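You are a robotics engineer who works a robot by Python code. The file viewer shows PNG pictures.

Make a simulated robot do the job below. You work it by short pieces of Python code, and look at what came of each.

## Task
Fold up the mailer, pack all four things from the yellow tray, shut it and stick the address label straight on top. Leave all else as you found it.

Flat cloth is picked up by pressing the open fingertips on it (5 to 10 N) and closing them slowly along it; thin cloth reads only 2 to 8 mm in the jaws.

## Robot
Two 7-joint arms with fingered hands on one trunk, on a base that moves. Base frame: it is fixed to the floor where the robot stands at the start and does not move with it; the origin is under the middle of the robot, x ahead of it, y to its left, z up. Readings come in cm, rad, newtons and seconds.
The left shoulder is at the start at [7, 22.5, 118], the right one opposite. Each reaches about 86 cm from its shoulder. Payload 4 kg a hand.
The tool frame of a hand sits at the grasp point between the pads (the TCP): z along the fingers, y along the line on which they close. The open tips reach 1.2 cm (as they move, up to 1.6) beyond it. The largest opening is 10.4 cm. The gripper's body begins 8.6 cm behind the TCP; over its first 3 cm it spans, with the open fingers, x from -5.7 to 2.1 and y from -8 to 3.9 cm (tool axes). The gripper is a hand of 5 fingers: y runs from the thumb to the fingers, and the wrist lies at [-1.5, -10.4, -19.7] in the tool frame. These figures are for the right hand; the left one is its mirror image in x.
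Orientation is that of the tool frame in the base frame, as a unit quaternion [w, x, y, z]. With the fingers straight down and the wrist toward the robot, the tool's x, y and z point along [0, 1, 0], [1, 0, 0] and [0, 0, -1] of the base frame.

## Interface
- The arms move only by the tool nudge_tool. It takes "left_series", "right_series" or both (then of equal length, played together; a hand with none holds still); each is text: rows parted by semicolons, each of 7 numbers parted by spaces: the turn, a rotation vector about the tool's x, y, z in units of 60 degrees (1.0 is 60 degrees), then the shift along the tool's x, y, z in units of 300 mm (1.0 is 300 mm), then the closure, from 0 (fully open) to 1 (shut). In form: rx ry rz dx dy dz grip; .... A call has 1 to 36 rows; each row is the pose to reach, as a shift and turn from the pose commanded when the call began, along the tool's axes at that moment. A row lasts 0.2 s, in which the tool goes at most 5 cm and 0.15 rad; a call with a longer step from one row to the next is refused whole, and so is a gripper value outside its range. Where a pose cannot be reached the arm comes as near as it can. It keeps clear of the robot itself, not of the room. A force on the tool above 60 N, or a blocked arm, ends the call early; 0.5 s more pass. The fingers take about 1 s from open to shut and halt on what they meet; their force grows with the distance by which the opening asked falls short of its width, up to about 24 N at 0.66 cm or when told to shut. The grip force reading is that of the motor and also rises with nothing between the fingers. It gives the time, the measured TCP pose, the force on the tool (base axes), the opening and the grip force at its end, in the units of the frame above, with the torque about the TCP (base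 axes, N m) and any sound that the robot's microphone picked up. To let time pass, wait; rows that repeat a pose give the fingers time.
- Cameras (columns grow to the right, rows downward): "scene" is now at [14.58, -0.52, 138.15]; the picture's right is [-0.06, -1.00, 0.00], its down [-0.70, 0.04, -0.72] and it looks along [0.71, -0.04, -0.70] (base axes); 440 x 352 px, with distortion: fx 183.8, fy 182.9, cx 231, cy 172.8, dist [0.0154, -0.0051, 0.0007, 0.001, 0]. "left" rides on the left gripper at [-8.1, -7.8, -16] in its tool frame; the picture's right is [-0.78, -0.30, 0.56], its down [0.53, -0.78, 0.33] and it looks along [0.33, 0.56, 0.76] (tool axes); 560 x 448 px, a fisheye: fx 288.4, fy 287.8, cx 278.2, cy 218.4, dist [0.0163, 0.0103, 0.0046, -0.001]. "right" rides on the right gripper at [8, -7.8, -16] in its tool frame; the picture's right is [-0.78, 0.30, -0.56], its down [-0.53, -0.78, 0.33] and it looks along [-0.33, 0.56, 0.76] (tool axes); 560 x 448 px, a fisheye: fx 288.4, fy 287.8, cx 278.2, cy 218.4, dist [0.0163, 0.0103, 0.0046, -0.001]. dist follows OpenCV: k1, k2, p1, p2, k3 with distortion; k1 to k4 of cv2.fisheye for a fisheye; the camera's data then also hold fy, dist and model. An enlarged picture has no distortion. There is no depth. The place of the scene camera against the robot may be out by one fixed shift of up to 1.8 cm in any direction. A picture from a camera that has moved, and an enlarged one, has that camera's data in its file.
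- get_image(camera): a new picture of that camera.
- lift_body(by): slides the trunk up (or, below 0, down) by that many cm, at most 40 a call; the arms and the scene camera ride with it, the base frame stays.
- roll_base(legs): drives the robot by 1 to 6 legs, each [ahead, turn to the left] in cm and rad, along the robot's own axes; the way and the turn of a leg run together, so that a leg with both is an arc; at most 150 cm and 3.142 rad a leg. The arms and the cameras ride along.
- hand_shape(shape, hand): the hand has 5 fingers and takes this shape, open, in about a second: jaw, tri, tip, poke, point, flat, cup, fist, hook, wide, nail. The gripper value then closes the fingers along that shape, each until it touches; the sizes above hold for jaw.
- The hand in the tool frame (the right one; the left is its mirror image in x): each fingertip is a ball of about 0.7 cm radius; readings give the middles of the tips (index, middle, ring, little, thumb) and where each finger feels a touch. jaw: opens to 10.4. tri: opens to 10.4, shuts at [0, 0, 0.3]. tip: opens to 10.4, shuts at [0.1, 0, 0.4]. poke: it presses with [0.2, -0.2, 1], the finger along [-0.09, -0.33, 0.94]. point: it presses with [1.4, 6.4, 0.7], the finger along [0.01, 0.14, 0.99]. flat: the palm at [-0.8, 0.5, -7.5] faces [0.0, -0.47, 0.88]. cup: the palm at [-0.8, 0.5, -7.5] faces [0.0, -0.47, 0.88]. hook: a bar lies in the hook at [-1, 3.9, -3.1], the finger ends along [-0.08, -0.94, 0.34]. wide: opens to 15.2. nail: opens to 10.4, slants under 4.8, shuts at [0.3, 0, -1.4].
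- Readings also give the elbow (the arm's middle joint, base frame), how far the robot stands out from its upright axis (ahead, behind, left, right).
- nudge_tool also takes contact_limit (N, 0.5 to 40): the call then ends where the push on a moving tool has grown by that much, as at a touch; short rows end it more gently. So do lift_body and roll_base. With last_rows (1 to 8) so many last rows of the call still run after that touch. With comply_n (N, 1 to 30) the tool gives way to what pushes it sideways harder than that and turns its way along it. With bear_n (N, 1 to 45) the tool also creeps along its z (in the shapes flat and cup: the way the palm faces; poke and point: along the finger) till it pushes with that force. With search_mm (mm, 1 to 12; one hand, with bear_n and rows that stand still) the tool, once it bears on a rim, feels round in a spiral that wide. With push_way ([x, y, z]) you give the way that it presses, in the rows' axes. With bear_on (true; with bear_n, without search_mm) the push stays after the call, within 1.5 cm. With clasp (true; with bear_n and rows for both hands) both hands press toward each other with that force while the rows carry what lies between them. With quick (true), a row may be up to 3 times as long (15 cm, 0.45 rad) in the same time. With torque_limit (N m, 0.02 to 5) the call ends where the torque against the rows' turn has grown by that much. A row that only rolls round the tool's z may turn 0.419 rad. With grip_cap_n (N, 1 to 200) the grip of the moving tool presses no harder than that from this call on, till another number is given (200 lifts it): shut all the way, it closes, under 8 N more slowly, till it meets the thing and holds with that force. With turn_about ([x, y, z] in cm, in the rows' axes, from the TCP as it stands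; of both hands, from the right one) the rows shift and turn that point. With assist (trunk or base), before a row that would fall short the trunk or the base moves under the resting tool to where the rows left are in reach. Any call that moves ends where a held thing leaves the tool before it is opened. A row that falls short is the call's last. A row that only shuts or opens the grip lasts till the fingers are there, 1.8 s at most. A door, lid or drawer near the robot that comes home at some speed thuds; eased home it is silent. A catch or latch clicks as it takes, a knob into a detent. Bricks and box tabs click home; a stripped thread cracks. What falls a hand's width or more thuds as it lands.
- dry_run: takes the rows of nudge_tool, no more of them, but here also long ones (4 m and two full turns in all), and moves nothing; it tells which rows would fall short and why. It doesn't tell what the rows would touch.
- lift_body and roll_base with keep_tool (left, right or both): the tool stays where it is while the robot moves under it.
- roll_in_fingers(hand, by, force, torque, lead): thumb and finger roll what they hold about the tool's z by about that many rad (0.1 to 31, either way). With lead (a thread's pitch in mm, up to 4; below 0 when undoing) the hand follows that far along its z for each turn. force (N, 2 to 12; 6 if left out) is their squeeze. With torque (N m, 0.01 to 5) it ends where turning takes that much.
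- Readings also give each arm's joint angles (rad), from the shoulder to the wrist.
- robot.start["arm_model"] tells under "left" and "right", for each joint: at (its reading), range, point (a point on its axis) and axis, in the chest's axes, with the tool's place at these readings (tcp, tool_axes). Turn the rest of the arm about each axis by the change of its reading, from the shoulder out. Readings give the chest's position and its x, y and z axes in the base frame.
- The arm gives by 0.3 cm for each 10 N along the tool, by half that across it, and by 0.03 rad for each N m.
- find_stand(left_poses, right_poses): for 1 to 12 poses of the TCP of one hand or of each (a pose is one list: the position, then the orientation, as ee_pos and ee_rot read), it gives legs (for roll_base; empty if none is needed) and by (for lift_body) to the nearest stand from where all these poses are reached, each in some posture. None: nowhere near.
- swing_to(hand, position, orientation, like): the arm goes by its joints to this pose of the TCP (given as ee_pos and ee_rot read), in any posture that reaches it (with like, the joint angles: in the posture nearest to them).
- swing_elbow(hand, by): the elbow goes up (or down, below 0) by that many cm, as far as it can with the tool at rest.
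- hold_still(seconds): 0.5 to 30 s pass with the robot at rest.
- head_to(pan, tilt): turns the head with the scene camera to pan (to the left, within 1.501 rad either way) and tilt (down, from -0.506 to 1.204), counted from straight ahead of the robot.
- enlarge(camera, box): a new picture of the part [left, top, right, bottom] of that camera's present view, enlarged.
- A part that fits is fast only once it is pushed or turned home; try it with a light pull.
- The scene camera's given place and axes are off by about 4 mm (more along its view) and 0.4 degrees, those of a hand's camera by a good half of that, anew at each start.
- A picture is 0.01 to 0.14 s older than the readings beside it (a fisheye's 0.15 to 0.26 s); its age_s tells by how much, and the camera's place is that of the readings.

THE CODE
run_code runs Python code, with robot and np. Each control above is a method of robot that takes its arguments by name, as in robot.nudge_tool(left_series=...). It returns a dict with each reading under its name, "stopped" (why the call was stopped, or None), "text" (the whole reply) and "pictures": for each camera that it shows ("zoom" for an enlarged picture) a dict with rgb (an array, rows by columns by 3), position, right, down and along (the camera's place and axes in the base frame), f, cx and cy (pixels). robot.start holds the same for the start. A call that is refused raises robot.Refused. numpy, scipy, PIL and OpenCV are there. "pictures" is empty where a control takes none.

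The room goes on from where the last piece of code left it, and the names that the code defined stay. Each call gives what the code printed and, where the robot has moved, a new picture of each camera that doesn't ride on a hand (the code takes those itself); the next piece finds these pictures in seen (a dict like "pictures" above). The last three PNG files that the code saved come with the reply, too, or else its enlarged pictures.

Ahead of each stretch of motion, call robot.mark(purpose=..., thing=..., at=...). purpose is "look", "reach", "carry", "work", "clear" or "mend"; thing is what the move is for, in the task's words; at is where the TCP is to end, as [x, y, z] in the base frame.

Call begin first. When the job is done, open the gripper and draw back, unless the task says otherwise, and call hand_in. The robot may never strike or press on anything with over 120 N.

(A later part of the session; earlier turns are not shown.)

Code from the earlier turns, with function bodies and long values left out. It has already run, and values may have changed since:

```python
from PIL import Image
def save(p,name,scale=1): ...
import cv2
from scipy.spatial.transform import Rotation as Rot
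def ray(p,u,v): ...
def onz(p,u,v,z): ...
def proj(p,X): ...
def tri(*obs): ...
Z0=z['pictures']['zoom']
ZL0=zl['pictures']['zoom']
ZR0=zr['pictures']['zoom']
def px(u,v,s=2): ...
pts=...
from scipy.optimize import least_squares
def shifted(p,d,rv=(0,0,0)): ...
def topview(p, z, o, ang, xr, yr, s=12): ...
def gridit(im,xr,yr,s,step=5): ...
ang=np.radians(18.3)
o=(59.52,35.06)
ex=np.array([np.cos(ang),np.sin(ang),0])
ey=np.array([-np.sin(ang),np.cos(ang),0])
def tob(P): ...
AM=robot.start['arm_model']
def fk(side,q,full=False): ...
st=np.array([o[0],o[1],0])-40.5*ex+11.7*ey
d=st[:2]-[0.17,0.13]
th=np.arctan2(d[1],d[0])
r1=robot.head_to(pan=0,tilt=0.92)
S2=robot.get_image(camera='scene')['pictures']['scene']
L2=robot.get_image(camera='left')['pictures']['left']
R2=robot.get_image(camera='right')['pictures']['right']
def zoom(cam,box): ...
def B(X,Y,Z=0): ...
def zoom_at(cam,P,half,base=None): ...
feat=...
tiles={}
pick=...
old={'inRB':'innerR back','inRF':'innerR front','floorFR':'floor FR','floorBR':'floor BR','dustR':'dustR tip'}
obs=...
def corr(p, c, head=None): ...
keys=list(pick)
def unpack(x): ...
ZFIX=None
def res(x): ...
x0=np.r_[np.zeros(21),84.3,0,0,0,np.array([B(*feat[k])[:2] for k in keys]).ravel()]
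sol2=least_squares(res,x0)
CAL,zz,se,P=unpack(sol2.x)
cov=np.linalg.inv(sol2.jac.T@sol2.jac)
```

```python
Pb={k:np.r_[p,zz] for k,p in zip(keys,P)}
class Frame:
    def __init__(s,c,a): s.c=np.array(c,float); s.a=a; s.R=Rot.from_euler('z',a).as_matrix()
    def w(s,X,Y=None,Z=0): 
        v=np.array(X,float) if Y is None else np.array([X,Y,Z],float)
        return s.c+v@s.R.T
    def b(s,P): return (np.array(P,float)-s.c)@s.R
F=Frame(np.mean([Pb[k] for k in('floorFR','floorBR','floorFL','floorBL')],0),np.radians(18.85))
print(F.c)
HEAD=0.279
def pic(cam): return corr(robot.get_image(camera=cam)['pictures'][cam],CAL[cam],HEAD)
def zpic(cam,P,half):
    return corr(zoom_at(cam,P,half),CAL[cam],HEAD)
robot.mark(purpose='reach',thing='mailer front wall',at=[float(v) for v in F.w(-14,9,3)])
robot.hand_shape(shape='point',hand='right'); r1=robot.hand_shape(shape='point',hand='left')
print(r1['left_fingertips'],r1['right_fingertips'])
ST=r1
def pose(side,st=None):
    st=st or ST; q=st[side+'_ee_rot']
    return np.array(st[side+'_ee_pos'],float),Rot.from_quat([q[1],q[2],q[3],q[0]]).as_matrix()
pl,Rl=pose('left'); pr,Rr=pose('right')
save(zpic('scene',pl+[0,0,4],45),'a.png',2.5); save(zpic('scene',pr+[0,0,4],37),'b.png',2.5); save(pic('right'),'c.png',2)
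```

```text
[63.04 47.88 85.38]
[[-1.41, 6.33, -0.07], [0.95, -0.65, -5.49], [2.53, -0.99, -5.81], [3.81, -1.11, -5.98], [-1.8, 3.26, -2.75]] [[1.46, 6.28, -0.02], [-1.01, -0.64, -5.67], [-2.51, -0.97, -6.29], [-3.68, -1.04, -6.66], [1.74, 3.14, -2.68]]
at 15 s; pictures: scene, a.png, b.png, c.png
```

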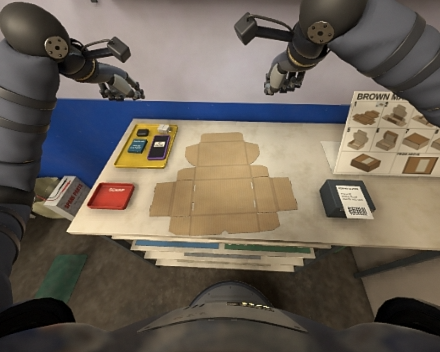

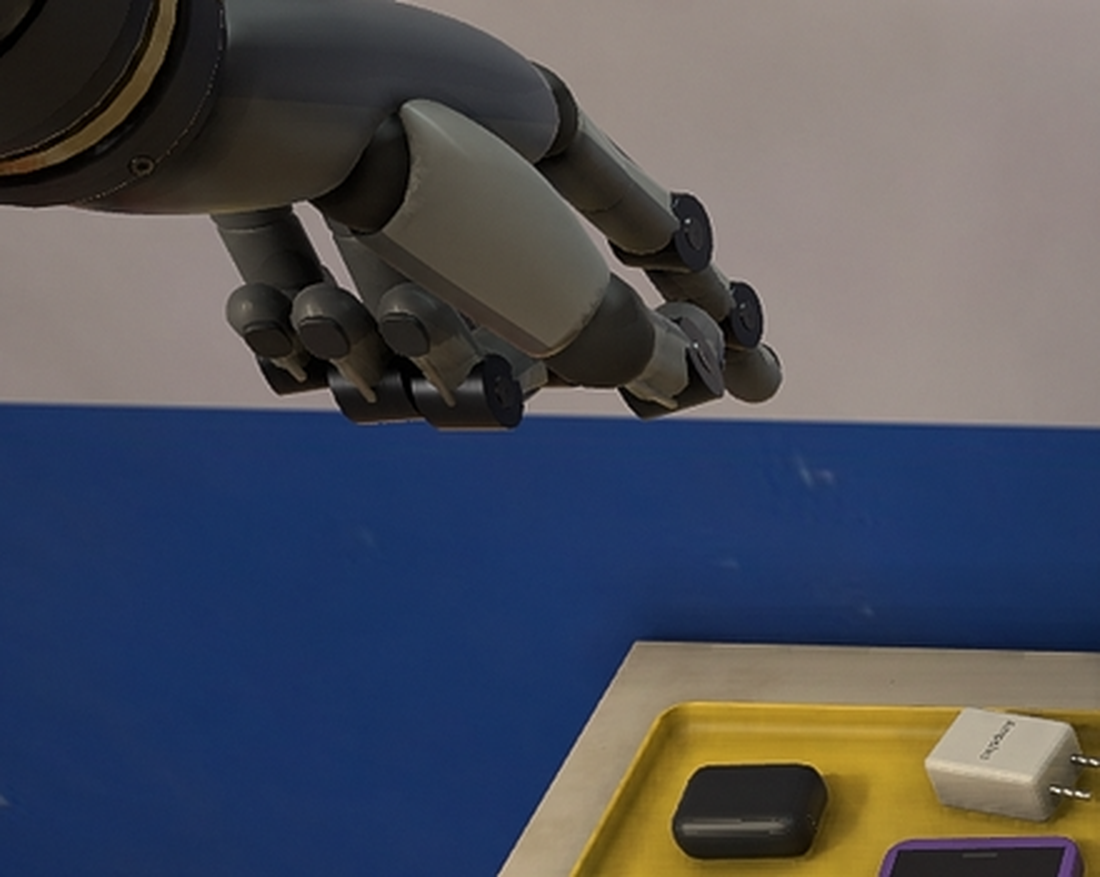

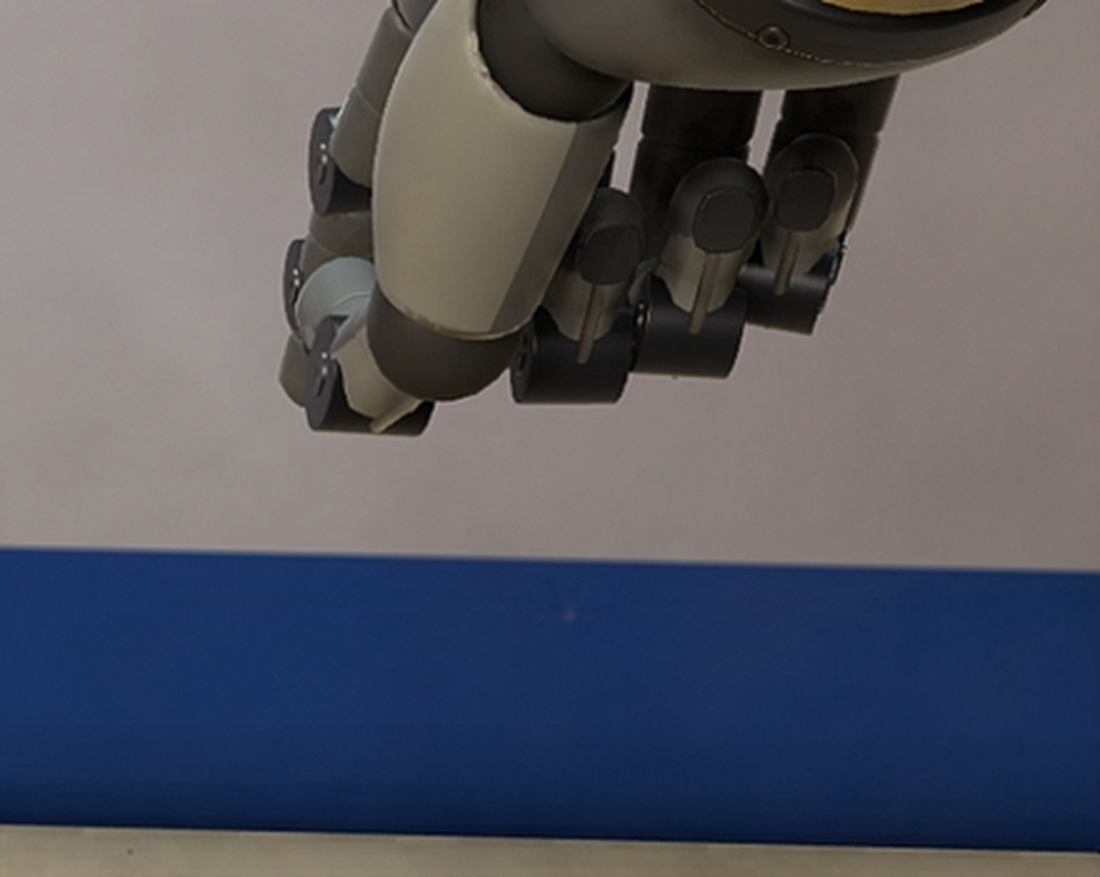

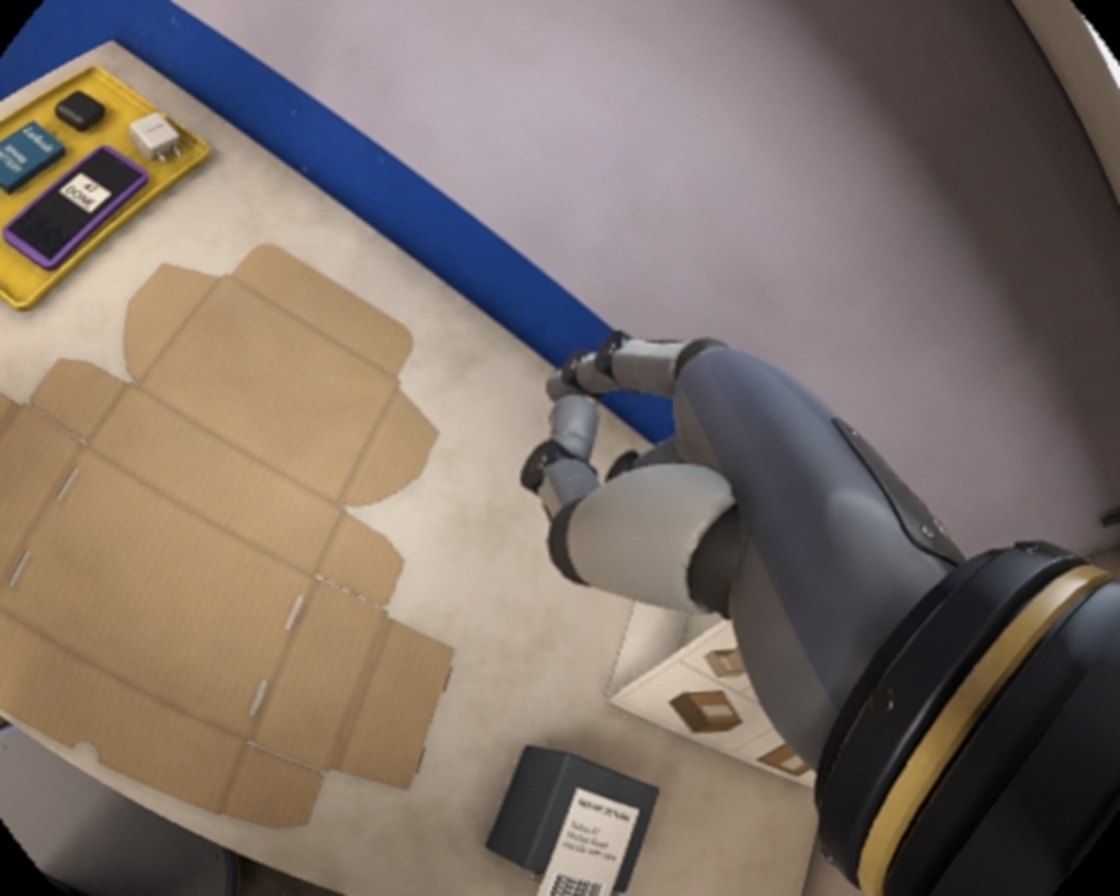

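```python
from scipy.spatial.transform import Slerp
from scipy.ndimage import gaussian_filter1d
RSTD=np.array([[0,1,0],[1,0,0],[0,0,-1.]])
def Rx(a): return Rot.from_euler('x',a,degrees=True).as_matrix()
def Ry(a): return Rot.from_euler('y',a,degrees=True).as_matrix()
def Rz(a): return Rot.from_euler('z',a,degrees=True).as_matrix()
def ori(yaw=0,pitch=0,roll=0,lean=0,fr=None):
    # yaw: heading of tool y; pitch>0: tool z tips toward tool y; roll>0: z tips toward tool x; lean>0: whole hand leans toward the robot (about frame Y)
    fr=fr or F
    return fr.R@Ry(-lean)@Rz(yaw)@RSTD@Rx(-pitch)@Ry(roll)
GR={'left':0.0,'right':0.0}
def dense(side,wps,tip,smooth=0.0,step=3.0,rstep=0.13):
    # wps: (pos, R or None, grip or None, step or None); returns dense path with cost
    p,R=pose(side); p=p+CMD[side]; tip=np.array(tip,float)
    P=[p+R@tip];Q=[R];G=[GR[side]];C=[0.0]
    for w in wps:
        w=list(w)+[None]*(4-len(w))
        p1=P[-1] if w[0] is None else np.array(w[0],float); R1=Q[-1] if w[1] is None else w[1]; g1=G[-1] if w[2] is None else w[2]; s=w[3] or step
        p0,R0_,g0,c0=P[-1],Q[-1],G[-1],C[-1]
        rv=Rot.from_matrix(R0_.T@R1).as_rotvec(); a=np.linalg.norm(rv)
        dt=np.linalg.norm((p1-R1@tip)-(p0-R0_@tip))
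        c=max(np.linalg.norm(p1-p0)/s,dt/4.2,a/rstep,abs(g1-g0)/0.2,0.05); n=max(2,int(c*20))
        for t in np.linspace(0,1,n+1)[1:]:
            P.append(p0+(p1-p0)*t);Q.append(R0_@Rot.from_rotvec(rv*t).as_matrix());G.append(g0+(g1-g0)*t);C.append(c0+c*t)
    return np.array(P),Rot.from_matrix(np.array(Q)),np.array(G),np.array(C),tip,smooth
CMD={'left':np.zeros(3),'right':np.zeros(3)}
def sample(D,n):
    P,Q,G,C,tip,sm=D
    if sm>0:
        k=len(P)-1; pad=min(k,int(sm*20*4))
        Pp=np.vstack([2*P[0]-P[pad:0:-1],P,2*P[-1]-P[-2:-pad-2:-1]])
        P=gaussian_filter1d(Pp,sm*20,axis=0)[pad:pad+k+1]
    w=np.ones(n)
    if n>=5: w[0]=w[-1]=0.5
    t=np.minimum(np.cumsum(w)/w.sum()*C[-1],C[-1])
    Ps=np.stack([np.interp(t,C,P[:,i]) for i in range(3)],1); Rs=Slerp(C,Q)(t).as_matrix()
    return [(Ps[i]-Rs[i]@tip,Rs[i],float(np.interp(t[i],C,G))) for i in range(n)]
def nrows(D):
    n=int(np.ceil(D[3][-1]-1e-6)); return n+1 if n>=4 else max(n,1)
def text(side,poses,base=None):
    p,R=base or (pose(side)[0]+CMD[side],pose(side)[1]); out=[]
    for P,Q,g in poses:
        rv=Rot.from_matrix(R.T@Q).as_rotvec()/np.radians(60); d=R.T@(P-p)/30
        out.append(' '.join('%.5f'%v for v in [*rv,*d,min(max(g,0),1)]))
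    return '; '.join(out)
def tips(side,st=None):
    st=st or ST; p,R=pose(side,st); return F.b(p+np.array(st[side+'_fingertips'])@R.T)
def show(r):
    print('t',r['clock'],'stopped:',r['stopped'])
    for s in('left','right'):
        T=tips(s,r)
        print(' ',s,'tcp',F.b(r[s+'_ee_pos']),'idx',T[0],'thumb',T[4],'F',np.array(r[s+'_contact_force'])@F.R,'w',r[s+'_grip_width'],'gf',r[s+'_gripper_force'],'q',r[s+'_joint angles'],'elb',F.b(r[s+'_elbow']))
    known=set(robot.start.keys())
    for k,v in r.items():
        if k not in known: print('  *',k,':',v)
    for ln in r['text'].split('\n'):
        if ln.split(':')[0] not in r: print('  >',ln)
def go(L=None,R=None,dry=False,hold=0,**kw):
    global ST
    Ds={s:D for s,D in(('left',L),('right',R)) if D is not None}
    n=max(nrows(D) for D in Ds.values())
    ps={s:sample(D,n) for s,D in Ds.items()}
    for s in ps: ps[s]+= [ps[s][-1]]*hold
    n+=hold
    if dry:
        idx=np.unique(np.linspace(0,n-1,min(n,36)).round().astype(int))
        r=robot.dry_run(**{s+'_series':text(s,[ps[s][i] for i in idx]) for s in ps}); print(n,'rows:',r['text'].split('clock')[0]); return ps
    for i in range(0,n,36):
        r=robot.nudge_tool(**{s+'_series':text(s,ps[s][i:i+36]) for s in ps},**kw); ST=r
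        for s in ps: GR[s]=ps[s][min(i+35,n-1)][2]; CMD[s]=np.zeros(3)
        if r['stopped']: break
    show(r); return r
def mark(purpose,thing,P): robot.mark(purpose=purpose,thing=thing,at=[round(float(v),1) for v in P])
TL=np.array([-1.41,6.33,-0.07]); TR=np.array([1.46,6.28,-0.02])
# own IK tracker
def chest():
    return np.array(ST['chest position']),np.array(ST['chest axes']).T
def track(side,poses,q=None):
    q=np.array(q if q is not None else ST[side+'_joint angles'],float); c,A=chest(); rg=np.array(AM[side]['range']); out=[]
    mid=rg.mean(1); half=(rg[:,1]-rg[:,0])/2
    for P,Q,*_ in poses:
        Pt=A.T@(P-c); Qt=A.T@Q
        for it in range(25):
            T,M,ps,ax=fk(side,q,True)
            e=np.r_[(Pt-T)/30,Rot.from_matrix(Qt@M.T).as_rotvec()]
            J=np.array([np.r_[np.cross(a,T-p)/30,a] for p,a in zip(ps,ax)]).T
            Ji=J.T@np.linalg.inv(J@J.T+1e-4*np.eye(6))
            dq=Ji@e+(np.eye(7)-Ji@J)@(-0.03*((q-mid)/half)**5)*(it<10)
            q=np.clip(q+np.clip(dq,-.2,.2),rg[:,0],rg[:,1])
        out.append((q.copy(),np.linalg.norm(e[:3])*30,np.linalg.norm(e[3:]),F.b(c+A@ps[3]),F.b(c+A@ps[5])))
    return out
DL=dense('left',[(F.w(-3,3,3),ori(-25,-10))],TL)
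DR=dense('right',[(F.w(23.5,-15.3,5),ori(-90,-15),0.62)],[0,0,0])
ps=go(DL,DR,dry=True)
for s in ps: print(s,track(s,ps[s])[-1])
```

```text
14 rows: right hand would fall short: row 14 (row 14: the arm is stretched; short by 1.3 cm and 0.052 rad; the last pose is in reach with the trunk moved by -10.0 cm; with assist the robot looks for a place from which the rows are in reach)
left fingertips at the last pose, as now bent (base frame): [[59.4, 49.7, 88.5], [53.7, 52.8, 95.1], [53.6, 54.3, 95.5], [53.7, 55.6, 95.6], [56.8, 49.6, 91.6]]
right fingertips at the last pose, as now bent (base frame): [[93.5, 35.7, 88.8], [89.5, 39.9, 96.1], [88.1, 39.6, 96.7], [87.0, 39.1, 97.1], [93.0, 38.1, 92.2]]
left (array([ 0.67,  0.7 , -1.19,  2.25,  0.51, -1.49,  0.94]), np.float64(1.2809491335957509e-14), np.float64(2.2016158484131683e-16), array([-20.41,  41.1 ,  20.39]), array([-13.64,  11.17,  25.27]))
right (array([ 1.39, -0.04, -1.68,  0.23, -1.96,  1.6 , -1.09]), np.float64(1.2605848041975347), np.float64(0.04574934406007146), array([ -9.59, -14.55,  33.17]), array([20.28, -9.63, 26.19]))
at 15 s; pictures: scene
```

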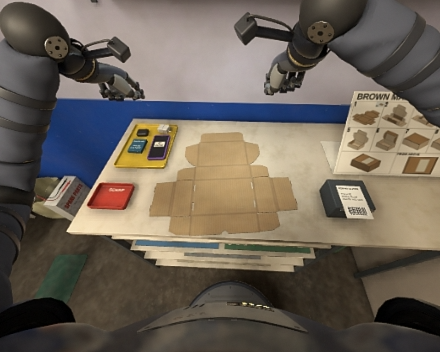

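```python
ST=robot.hand_shape(shape='nail',hand='right'); print(ST['right_fingertips'])
mark('reach','mailer floor and lid flap',F.w(-1,3,0.7))
DL=dense('left',[(F.w(-1,3,5),ori(-25,-10),None,4),(F.w(-1,3,2.2),None,None,2)],TL,smooth=0.6)
DR=dense('right',[(F.w(19,-15.5,6),ori(-90,-15),0.62,4)],[0,0,0])
ps=go(DL,DR,dry=True)
r=go(DL,DR)
print(r['right_fingertips'])
r=go(dense('left',[(F.w(-1,3,-0.8),None,None,0.4)],TL),contact_limit=2.5)
pr,Rr=pose('right')
save(zpic('scene',pr+[0,0,1],37),'a.png',2.5); save(pic('left'),'b.png',2); save(zpic('right',pr,60),'c.png',2)
```

```text
[[0.16, 5.69, 0.26], [-0.95, -0.49, -4.9], [-2.51, -0.81, -5.78], [-3.6, -0.88, -6.27], [0.08, -5.49, 0.29]]
13 rows: every row is in reach
left fingertips at the last pose, as now bent (base frame): [[61.2, 50.4, 87.6], [55.6, 53.4, 94.5], [55.6, 54.9, 95.1], [55.7, 56.1, 95.5], [58.5, 50.3, 90.8]]
right fingertips at the last pose, as now bent (base frame): [[87.9, 34.1, 89.7], [85.4, 38.4, 96.2], [83.9, 37.9, 97.1], [82.9, 37.5, 97.7], [84.4, 44.5, 92.5]]
t 19.2 stopped: None
  left tcp [-5.94  6.94  3.36] idx [-0.93  3.08  2.26] thumb [-3.5   3.78  5.54] F [ 0.19 -0.06 -1.  ] w 9.59 gf 0.1 q [0.527, 0.616, -0.993, 2.175, 0.478, -1.518, 0.766] elb [-22.84  39.32  16.85]
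  right tcp [ 19.14 -15.37   6.15] idx [ 19.32 -17.98   7.03] thumb [ 19.22 -13.35   8.34] F [ 0.67  0.41 -0.8 ] w 3.77 gf 0.0 q [1.276, 0.108, -1.36, 0.756, -2.218, 1.689, -0.991] elb [ -9.4  -25.93  31.65]
  * left joints allow a turn about the tool's z of : [3.84, -0.698]
  * right joints allow a turn about the tool's z of : [0.175, -1.92]
[[0.19, 2.29, -1.54], [-0.91, -0.33, -4.87], [-2.55, -0.67, -5.66], [-3.59, -0.82, -6.29], [0.07, -2.52, -1.59]]
t 21.1 stopped: stopped in row 7 (left hand): the force on the tool changed by as much as was asked; the commanded pose now lies on the row's line, as far along as the tool got
  left tcp [-5.77  6.84  1.54] idx [-0.81  2.94  0.48] thumb [-3.32  3.7   3.74] F [ 0.63 -0.32  1.  ] w 0.01 gf 0.0 q [0.501, 0.616, -1.007, 2.145, 0.443, -1.471, 0.761] elb [-23.23  39.39  16.42]
  right tcp [ 19.12 -15.41   6.17] idx [ 19.24 -18.4    6.82] thumb [ 19.17 -13.13   8.29] F [-0.63  0.64  0.4 ] w 4.1 gf 0.1 q [1.274, 0.11, -1.361, 0.759, -2.22, 1.691, -0.99] elb [ -9.4  -25.93  31.65]
  * left_touch : [[-1.24, 6.59, 0.64], None, None, None, None]
  * left joints allow a turn about the tool's z of : [3.84, -0.698]
  * stopped in row 7 (left hand) : the force on the tool changed by as much as was asked; the commanded pose now lies on the row's line, as far along as the tool got
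at 21 s; pictures: scene, a.png, b.png, c.png
```

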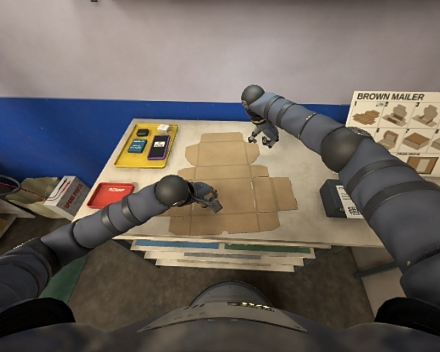

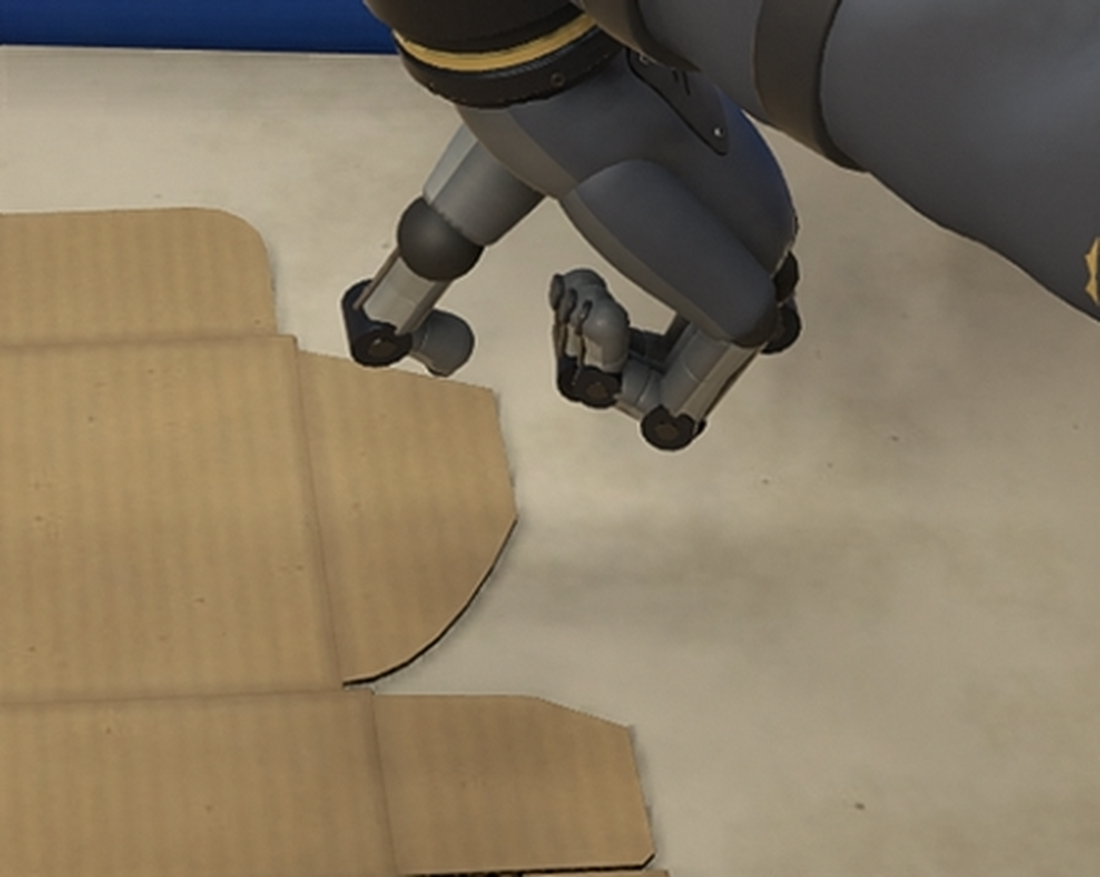

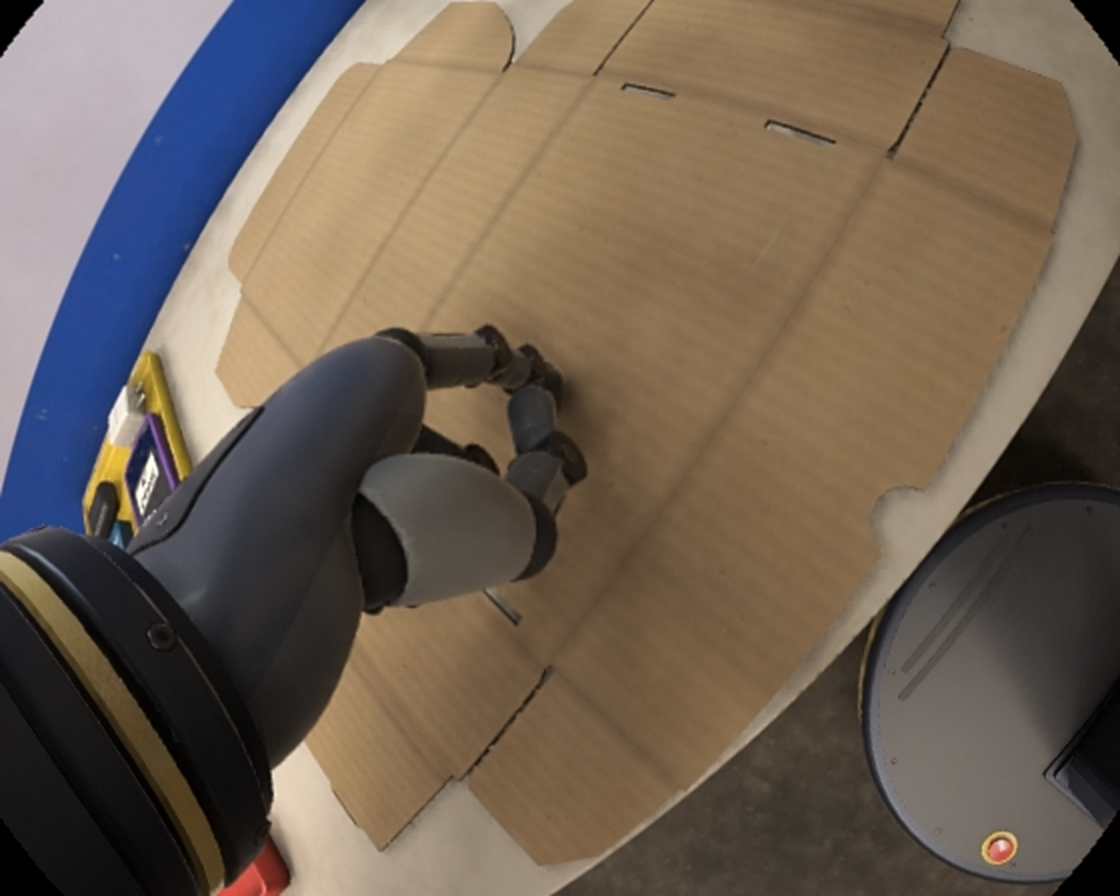

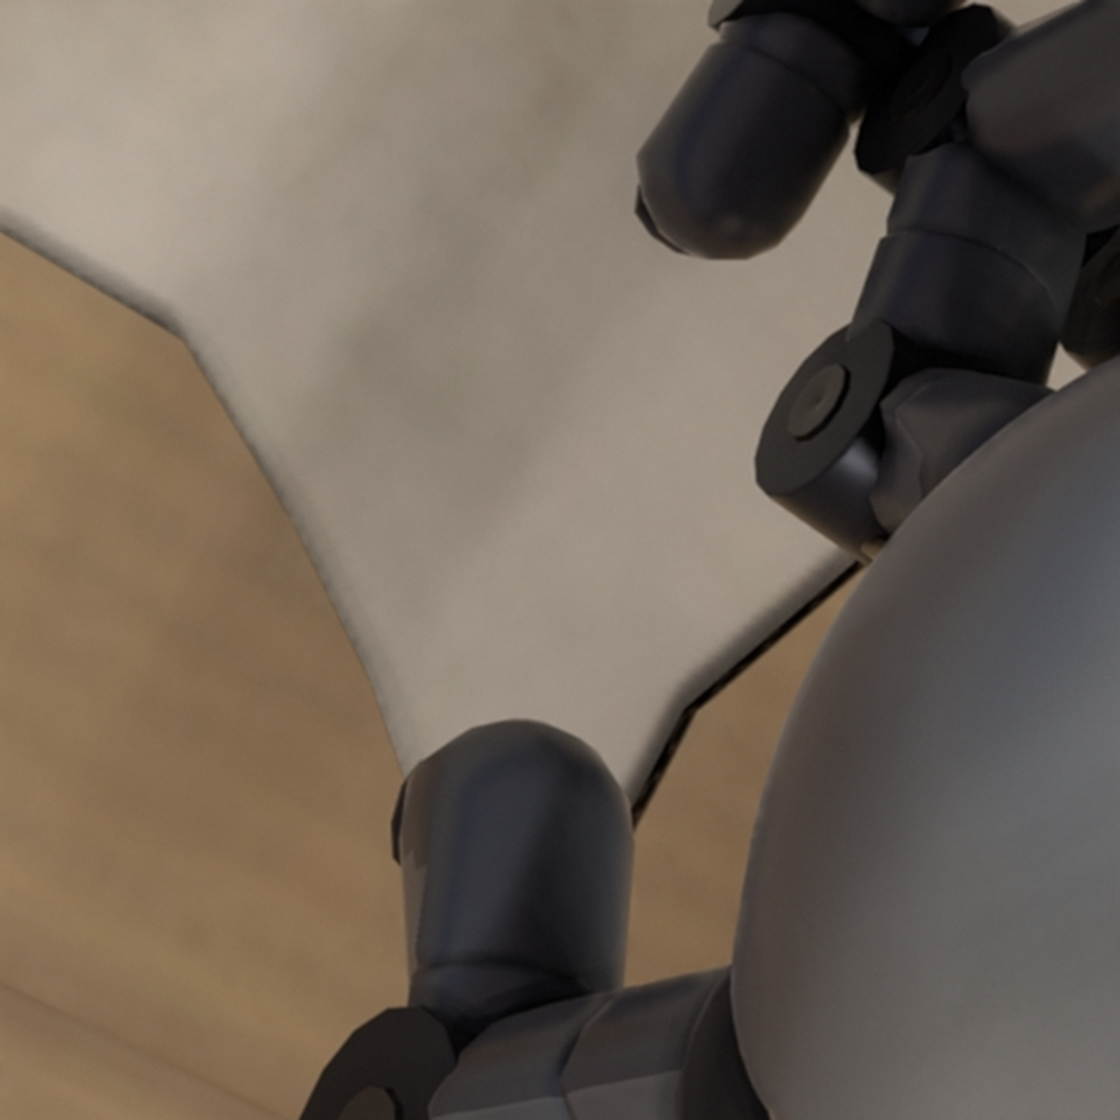

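```python
ZFIX=85.15
sol2=least_squares(res,sol2.x); CAL,zz,se,P=unpack(sol2.x)
Pb={k:np.r_[p,zz] for k,p in zip(keys,P)}
c=np.mean([Pb[k] for k in('floorFR','floorBR','floorFL','floorBL')],0); c[2]=85.0
F=Frame(c,np.radians(18.85)); print(F.c)
for k in keys: print(k,F.b(Pb[k]))
t0=tips('left')[0]; print(t0)
mark('work','mailer blank',F.w(t0+[-3.5,0,0]))
r=go(dense('left',[(F.w(t0),None,None,1)],TL),bear_n=7,hold=1)
t0=tips('left')[0]
r=go(dense('left',[(F.w(t0+[-3.5,0,0]),None,None,0.8)],TL),bear_n=7,bear_on=True)
def top(cam,xr,yr,s=16,z=0.15,fr=None,p=None,grid=True):
    fr=fr or F
    if p is None:
        base=robot.get_image(camera=cam)['pictures'][cam]
        uv=proj(base,[fr.w(x,y,z) for x in xr for y in yr]); H,W=base['rgb'].shape[:2]
        box=[max(0,uv[:,0].min()-4),max(0,uv[:,1].min()-4),min(W,uv[:,0].max()+4),min(H,uv[:,1].max()+4)]
        p=corr(zoom(cam,box),CAL[cam],HEAD)
    im=topview(p,fr.c[2]+z,fr.c,fr.a,xr,yr,s)
    return Image.fromarray(gridit(im,xr,yr,s,5 if s<30 else 1) if grid else im)
top('scene',(-22,35),(-30,30),18).save('a.png')
save(zpic('scene',pr+[0,0,1],37),'b.png',2.5)
```

```text
[63.06 47.84 85.  ]
floorFR [ -7.59 -11.31   0.15]
floorBR [  7.57 -11.3    0.15]
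floorFL [-7.56 11.33  0.15]
floorBL [ 7.58 11.28  0.15]
inRF [ -6.95 -25.65   0.15]
inRB [  6.69 -25.64   0.15]
inLF [-6.93 25.62  0.15]
inLB [ 6.68 25.59  0.15]
dustR [ 25.81 -16.36   0.15]
dustL [25.78 16.3   0.15]
lidBR [ 14.34 -10.52   0.15]
lidBL [14.34 10.49  0.15]
[-0.81  2.99  0.87]
t 22.0 stopped: None
  left tcp [-6.18  6.96  1.89] idx [-1.07  2.99  0.98] thumb [-3.76  3.81  4.11] F [-0.28  0.41  5.  ] w 9.59 gf 0.1 q [0.494, 0.62, -1.009, 2.147, 0.435, -1.463, 0.763] elb [-23.07  39.44  17.01]
  right tcp [ 18.92 -15.46   6.55] idx [ 19.04 -18.44   7.21] thumb [ 18.96 -13.17   8.68] F [-0.31  0.32 -1.4 ] w 4.1 gf 0.0 q [1.274, 0.11, -1.361, 0.759, -2.22, 1.689, -0.99] elb [ -9.4  -25.89  32.03]
  * left_touch : [[-1.21, 6.91, 0.45], None, None, None, None]
  * left joints allow a turn about the tool's z of : [3.84, -0.698]
t 23.6 stopped: None
  left tcp [-9.33  6.77  1.78] idx [-4.19  2.89  0.79] thumb [-6.9   3.64  4.02] F [1.14 0.24 7.9 ] w 0.01 gf 0.1 q [0.433, 0.639, -1.035, 2.243, 0.358, -1.494, 0.817] elb [-25.26  40.04  16.63]
  right tcp [ 18.94 -15.44   6.55] idx [ 19.06 -18.43   7.21] thumb [ 18.98 -13.16   8.68] F [0.42 0.91 0.2 ] w 4.1 gf 0.0 q [1.274, 0.11, -1.361, 0.759, -2.22, 1.689, -0.99] elb [ -9.4  -25.89  32.03]
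  * left_still pressing with : 7
  * left_touch : [[-1.44, 6.83, 0.49], None, None, None, None]
  * left joints allow a turn about the tool's z of : [4.014, -0.698]
at 24 s; pictures: scene, a.png, b.png
```

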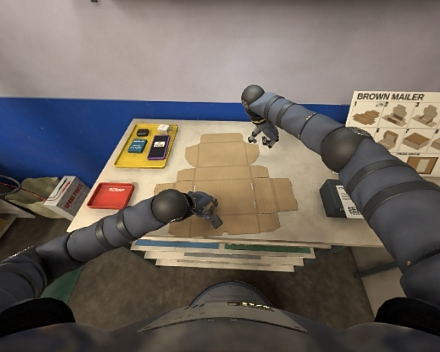

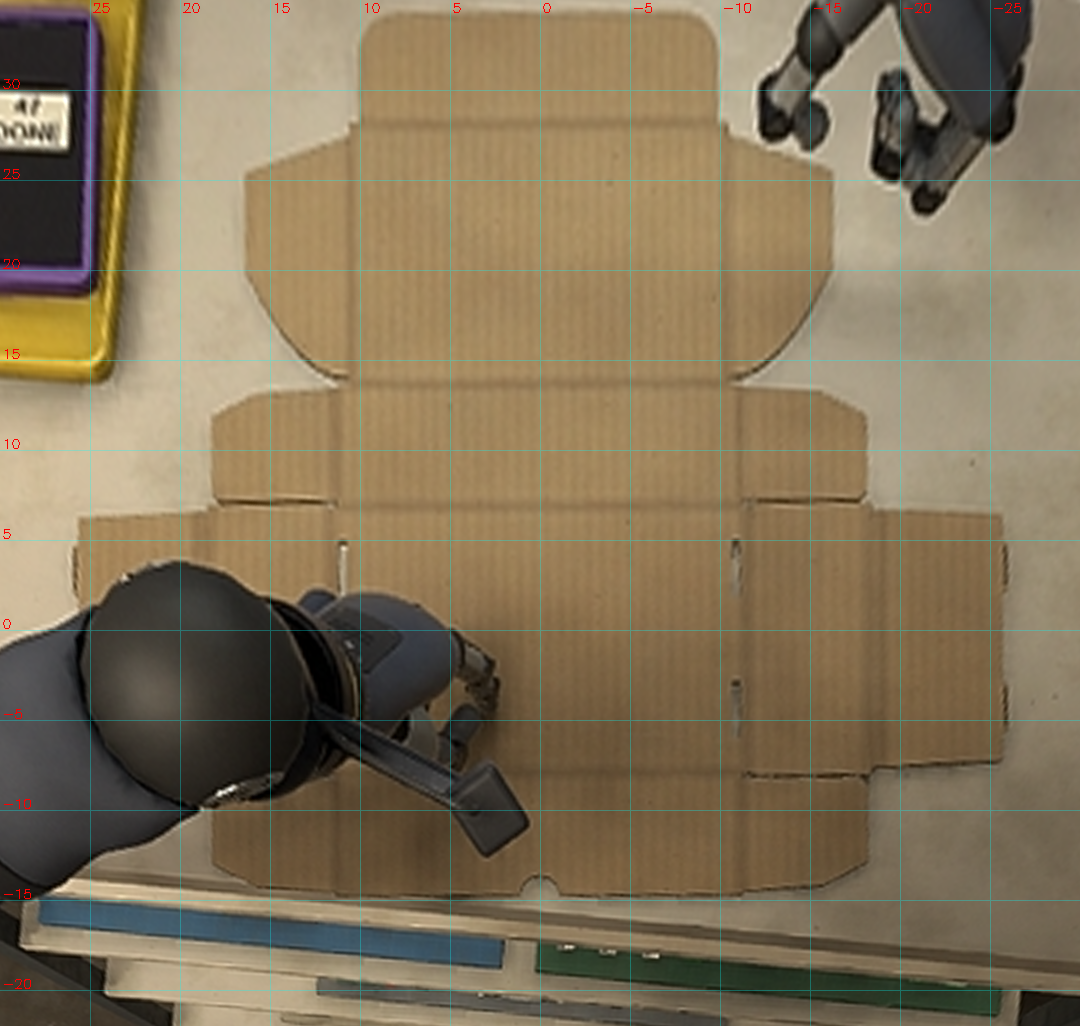

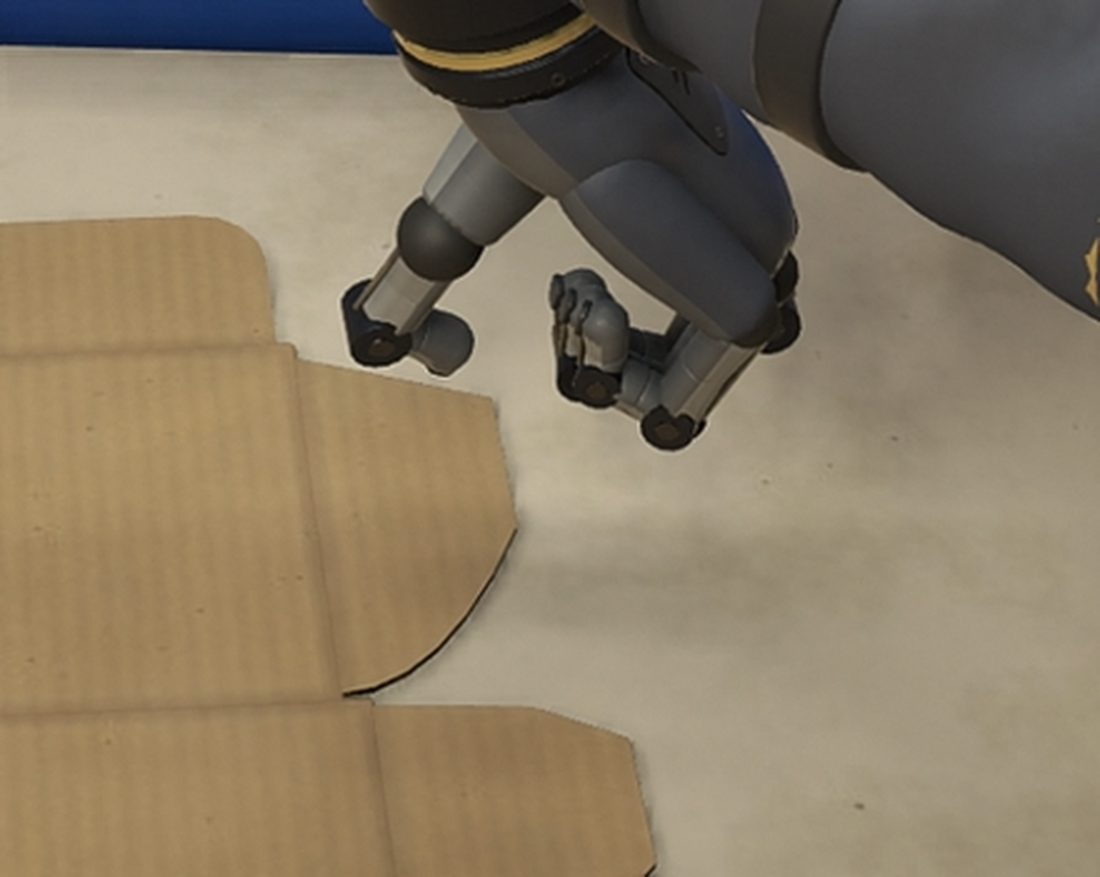

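```python
print(ST['text'])
pl,Rl=pose('left')
tipw=F.w(tips('left')[0])
save(zpic('left',tipw,47),'a.png',2); save(zpic('scene',tipw,37),'b.png',2.5)
```

```text
clock: 23.6
left_ee_pos: [52.04, 51.23, 86.78]
left_ee_rot: [-0.057, 0.74, 0.668, -0.054]
left_contact_force: [1.0, 0.6, 7.9]
left_still pressing with: 7
left_wrist_torque: [-0.1, -0.51, 0.14]
left_grip_width: 0.01
left_gripper_force: 0.1
left_shape: point
left_fingertips: [[-1.38, 6.37, 0.0], [1.04, -0.64, -5.83], [2.5, -1.07, -6.26], [3.71, -0.98, -6.72], [-1.84, 3.12, -2.76]]
left_touch: [[-1.44, 6.83, 0.49], -, -, -, -]
left_joint angles: [0.433, 0.639, -1.035, 2.243, 0.358, -1.494, 0.817]
left_elbow: [26.21, 77.57, 101.63]
right_ee_pos: [85.97, 39.34, 91.55]
right_ee_rot: [-0.129, 0.978, 0.162, -0.021]
right_contact_force: [0.1, 1.0, 0.2]
right_wrist_torque: [0.0, -0.01, 0.03]
right_grip_width: 4.1
right_gripper_force: 0.0
right_shape: nail
right_fingertips: [[0.12, 2.71, -1.41], [-0.81, -0.4, -4.69], [-2.49, -0.7, -5.5], [-3.59, -0.82, -6.29], [0.04, -2.76, -1.46]]
right_joint angles: [1.274, 0.11, -1.361, 0.759, -2.22, 1.689, -0.99]
right_elbow: [62.52, 20.3, 117.03]
left joints allow a turn about the tool's z of: [4.014, -0.698]
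trunk travel left (down, up): [-75.5, 18.5]
robot x, y, heading: [19.1, 32.75, 0.282]
stands out: [69.9, 27.0, 48.4, 31.7]
chest position: [18.69, 32.91, 125.9]
chest axes: [[0.9614, 0.2752, 0.0002], [-0.2752, 0.9614, -0.0001], [-0.0002, 0.0, 1.0]]
head pan, tilt: [0.0, 0.918]
at 24 s; pictures: a.png, b.png
```

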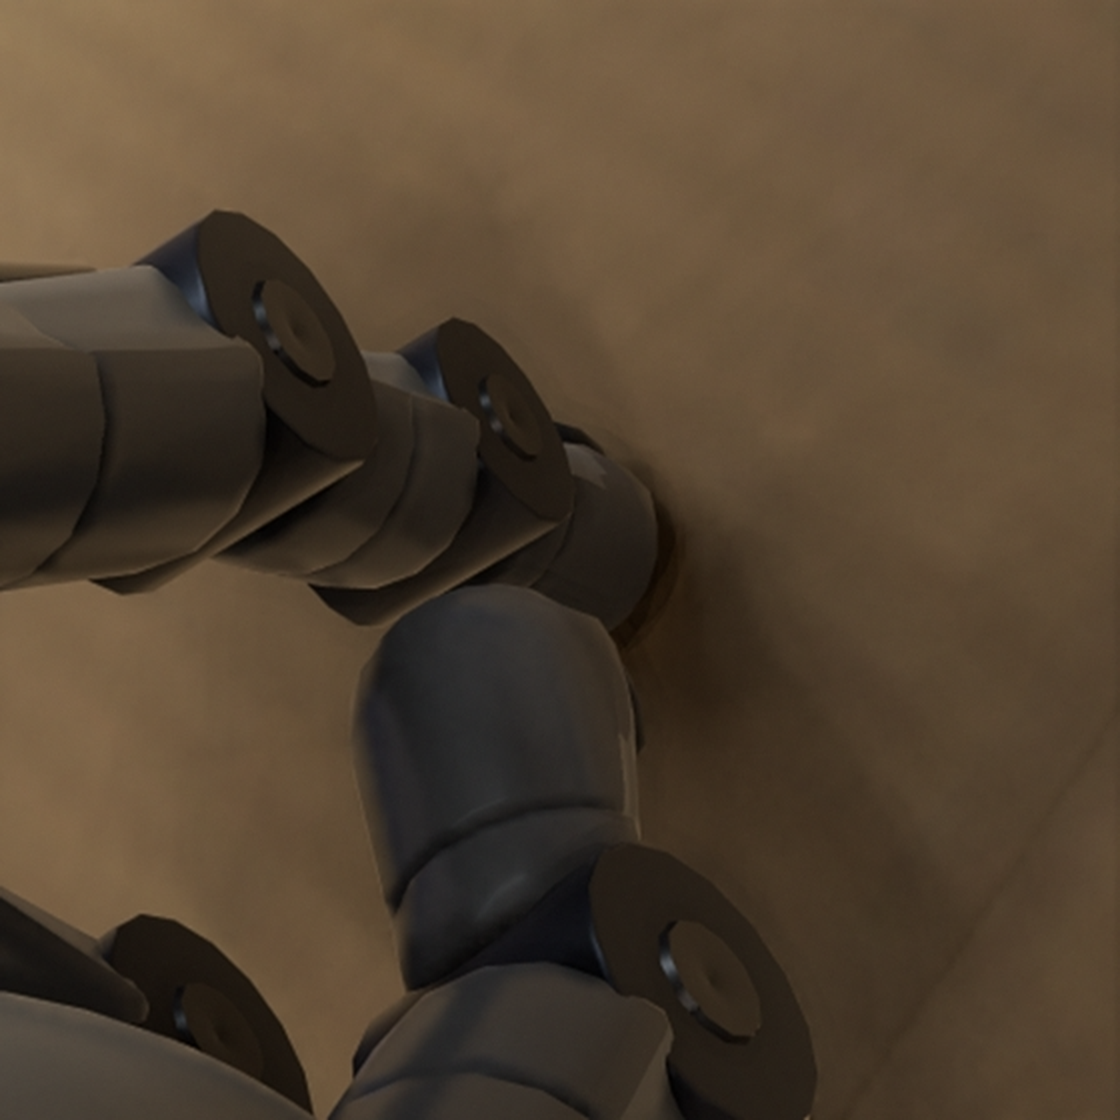

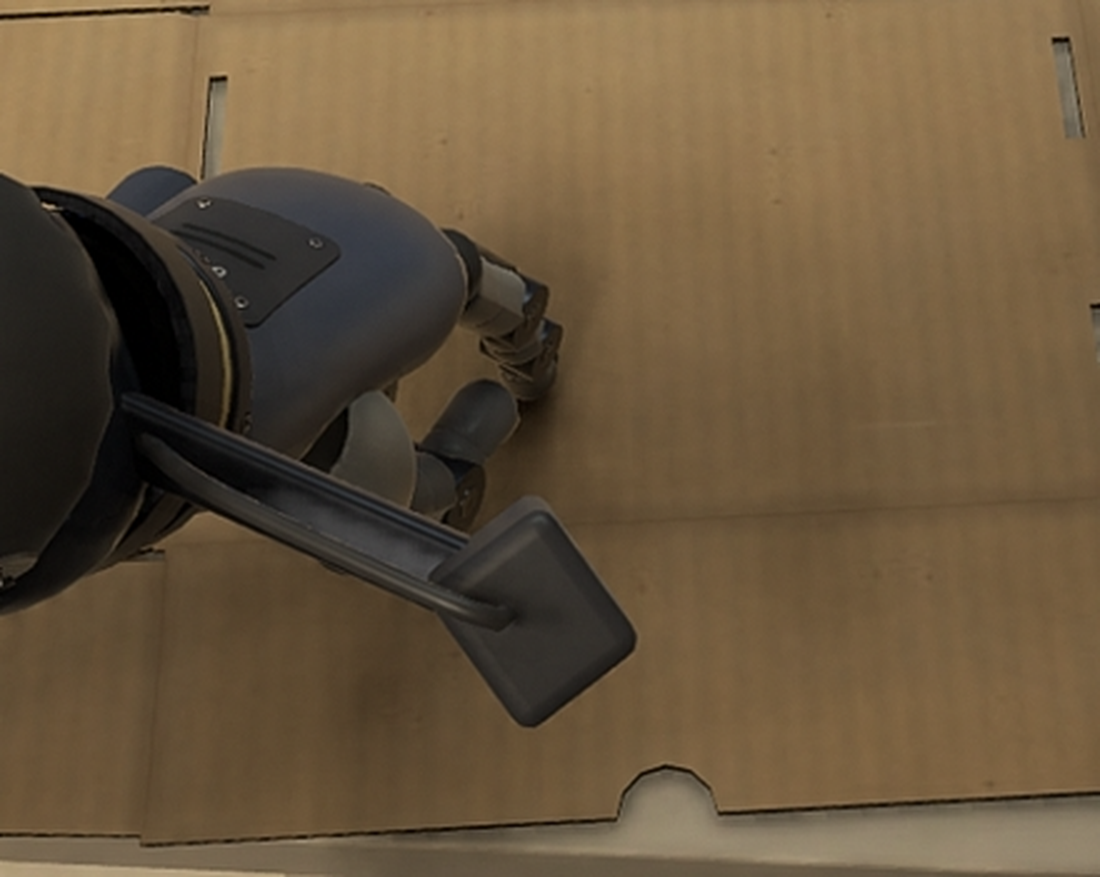

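```python
F0=F; F=Frame(F0.w(-0.55,0,0),F0.a)
TI=np.array(ST['right_fingertips'][0])
mark('reach','mailer lid flap',F.w(21.7,-14.8,0))
DR=dense('right',[(F.w(21.7,-17.5,3.0),ori(-90,-7),None,2.5),(F.w(21.7,-17.5,1.6),None,None,1.5)],TI,smooth=0.3)
ps=go(R=DR,dry=True)
r=go(R=DR)
r=go(R=dense('right',[(F.w(21.7,-17.5,0.2),None,None,0.3)],TI),contact_limit=2)
print(r['right_fingertips'])
tw=F.w(tips('right')[0])
save(zpic('right',tw,47),'a.png',2); save(zpic('scene',tw,37),'b.png',2.5)
```

```text
3 rows: right hand would fall short: row 2, 3 (row 2: the arm is stretched; short by 0.9 cm and 0.017 rad; the last pose is in reach with the trunk moved by -5.0 cm; with assist the robot looks for a place from which the rows are in reach)
right fingertips at the last pose, as now bent (base frame): [[88.8, 38.1, 86.5], [87.0, 40.3, 90.1], [85.4, 40.0, 91.0], [84.3, 39.7, 91.7], [87.0, 43.3, 87.3]]
t 24.5 stopped: None
  left tcp [-8.75  6.71  1.81] idx [-3.75  2.83  0.85] thumb [-6.32  3.58  4.05] F [ 2.53 -0.65  7.  ] w 9.6 gf 0.1 q [0.435, 0.637, -1.035, 2.243, 0.36, -1.497, 0.817] elb [-24.27  39.91  16.42]
  right tcp [ 21.14 -14.82   2.84] idx [ 21.25 -17.71   3.83] thumb [ 21.19 -12.31   4.69] F [ 0.31 -0.95  0.5 ] w 4.1 gf 0.1 q [1.279, -0.213, -1.436, 0.157, -2.279, 1.504, -1.162] elb [ -9.05 -15.39  32.31]
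  * left_still pressing with : 7
  * left_touch : [[-1.18, 6.75, 0.53], None, None, None, None]
  * right hand out of reach, approached as far as the arm can : row 2 (row 2: the arm is stretched; short by 0.9 cm and 0.017 rad)
  * right joints allow a turn about the tool's z of : [0.0, 0.0]
t 25.6 stopped: None
  left tcp [-9.    6.76  1.89] idx [-4.01  2.87  0.93] thumb [-6.59  3.63  4.14] F [1.24 0.53 8.1 ] w 9.6 gf 0.0 q [0.433, 0.639, -1.035, 2.244, 0.361, -1.496, 0.815] elb [-24.55  40.12  16.65]
  right tcp [ 20.97 -14.58   2.42] idx [ 21.08 -17.46   3.41] thumb [ 21.02 -12.06   4.27] F [-0.73  0.04 -0.3 ] w 4.1 gf 0.0 q [1.279, -0.209, -1.553, 0.161, -2.164, 1.492, -1.152] elb [ -9.08 -15.37  31.7 ]
  * left_still pressing with : 7
  * left_touch : [[-1.12, 6.73, 0.55], None, None, None, None]
  * right hand out of reach, approached as far as the arm can : row 3 (row 3: the arm is stretched; short by 0.4 cm and 0.0 rad)
  * right joints allow a turn about the tool's z of : [0.0, 0.0]
[[0.12, 2.71, -1.41], [-0.81, -0.4, -4.69], [-2.49, -0.7, -5.5], [-3.59, -0.82, -6.29], [0.04, -2.76, -1.46]]
at 26 s; pictures: scene, a.png, b.png
```

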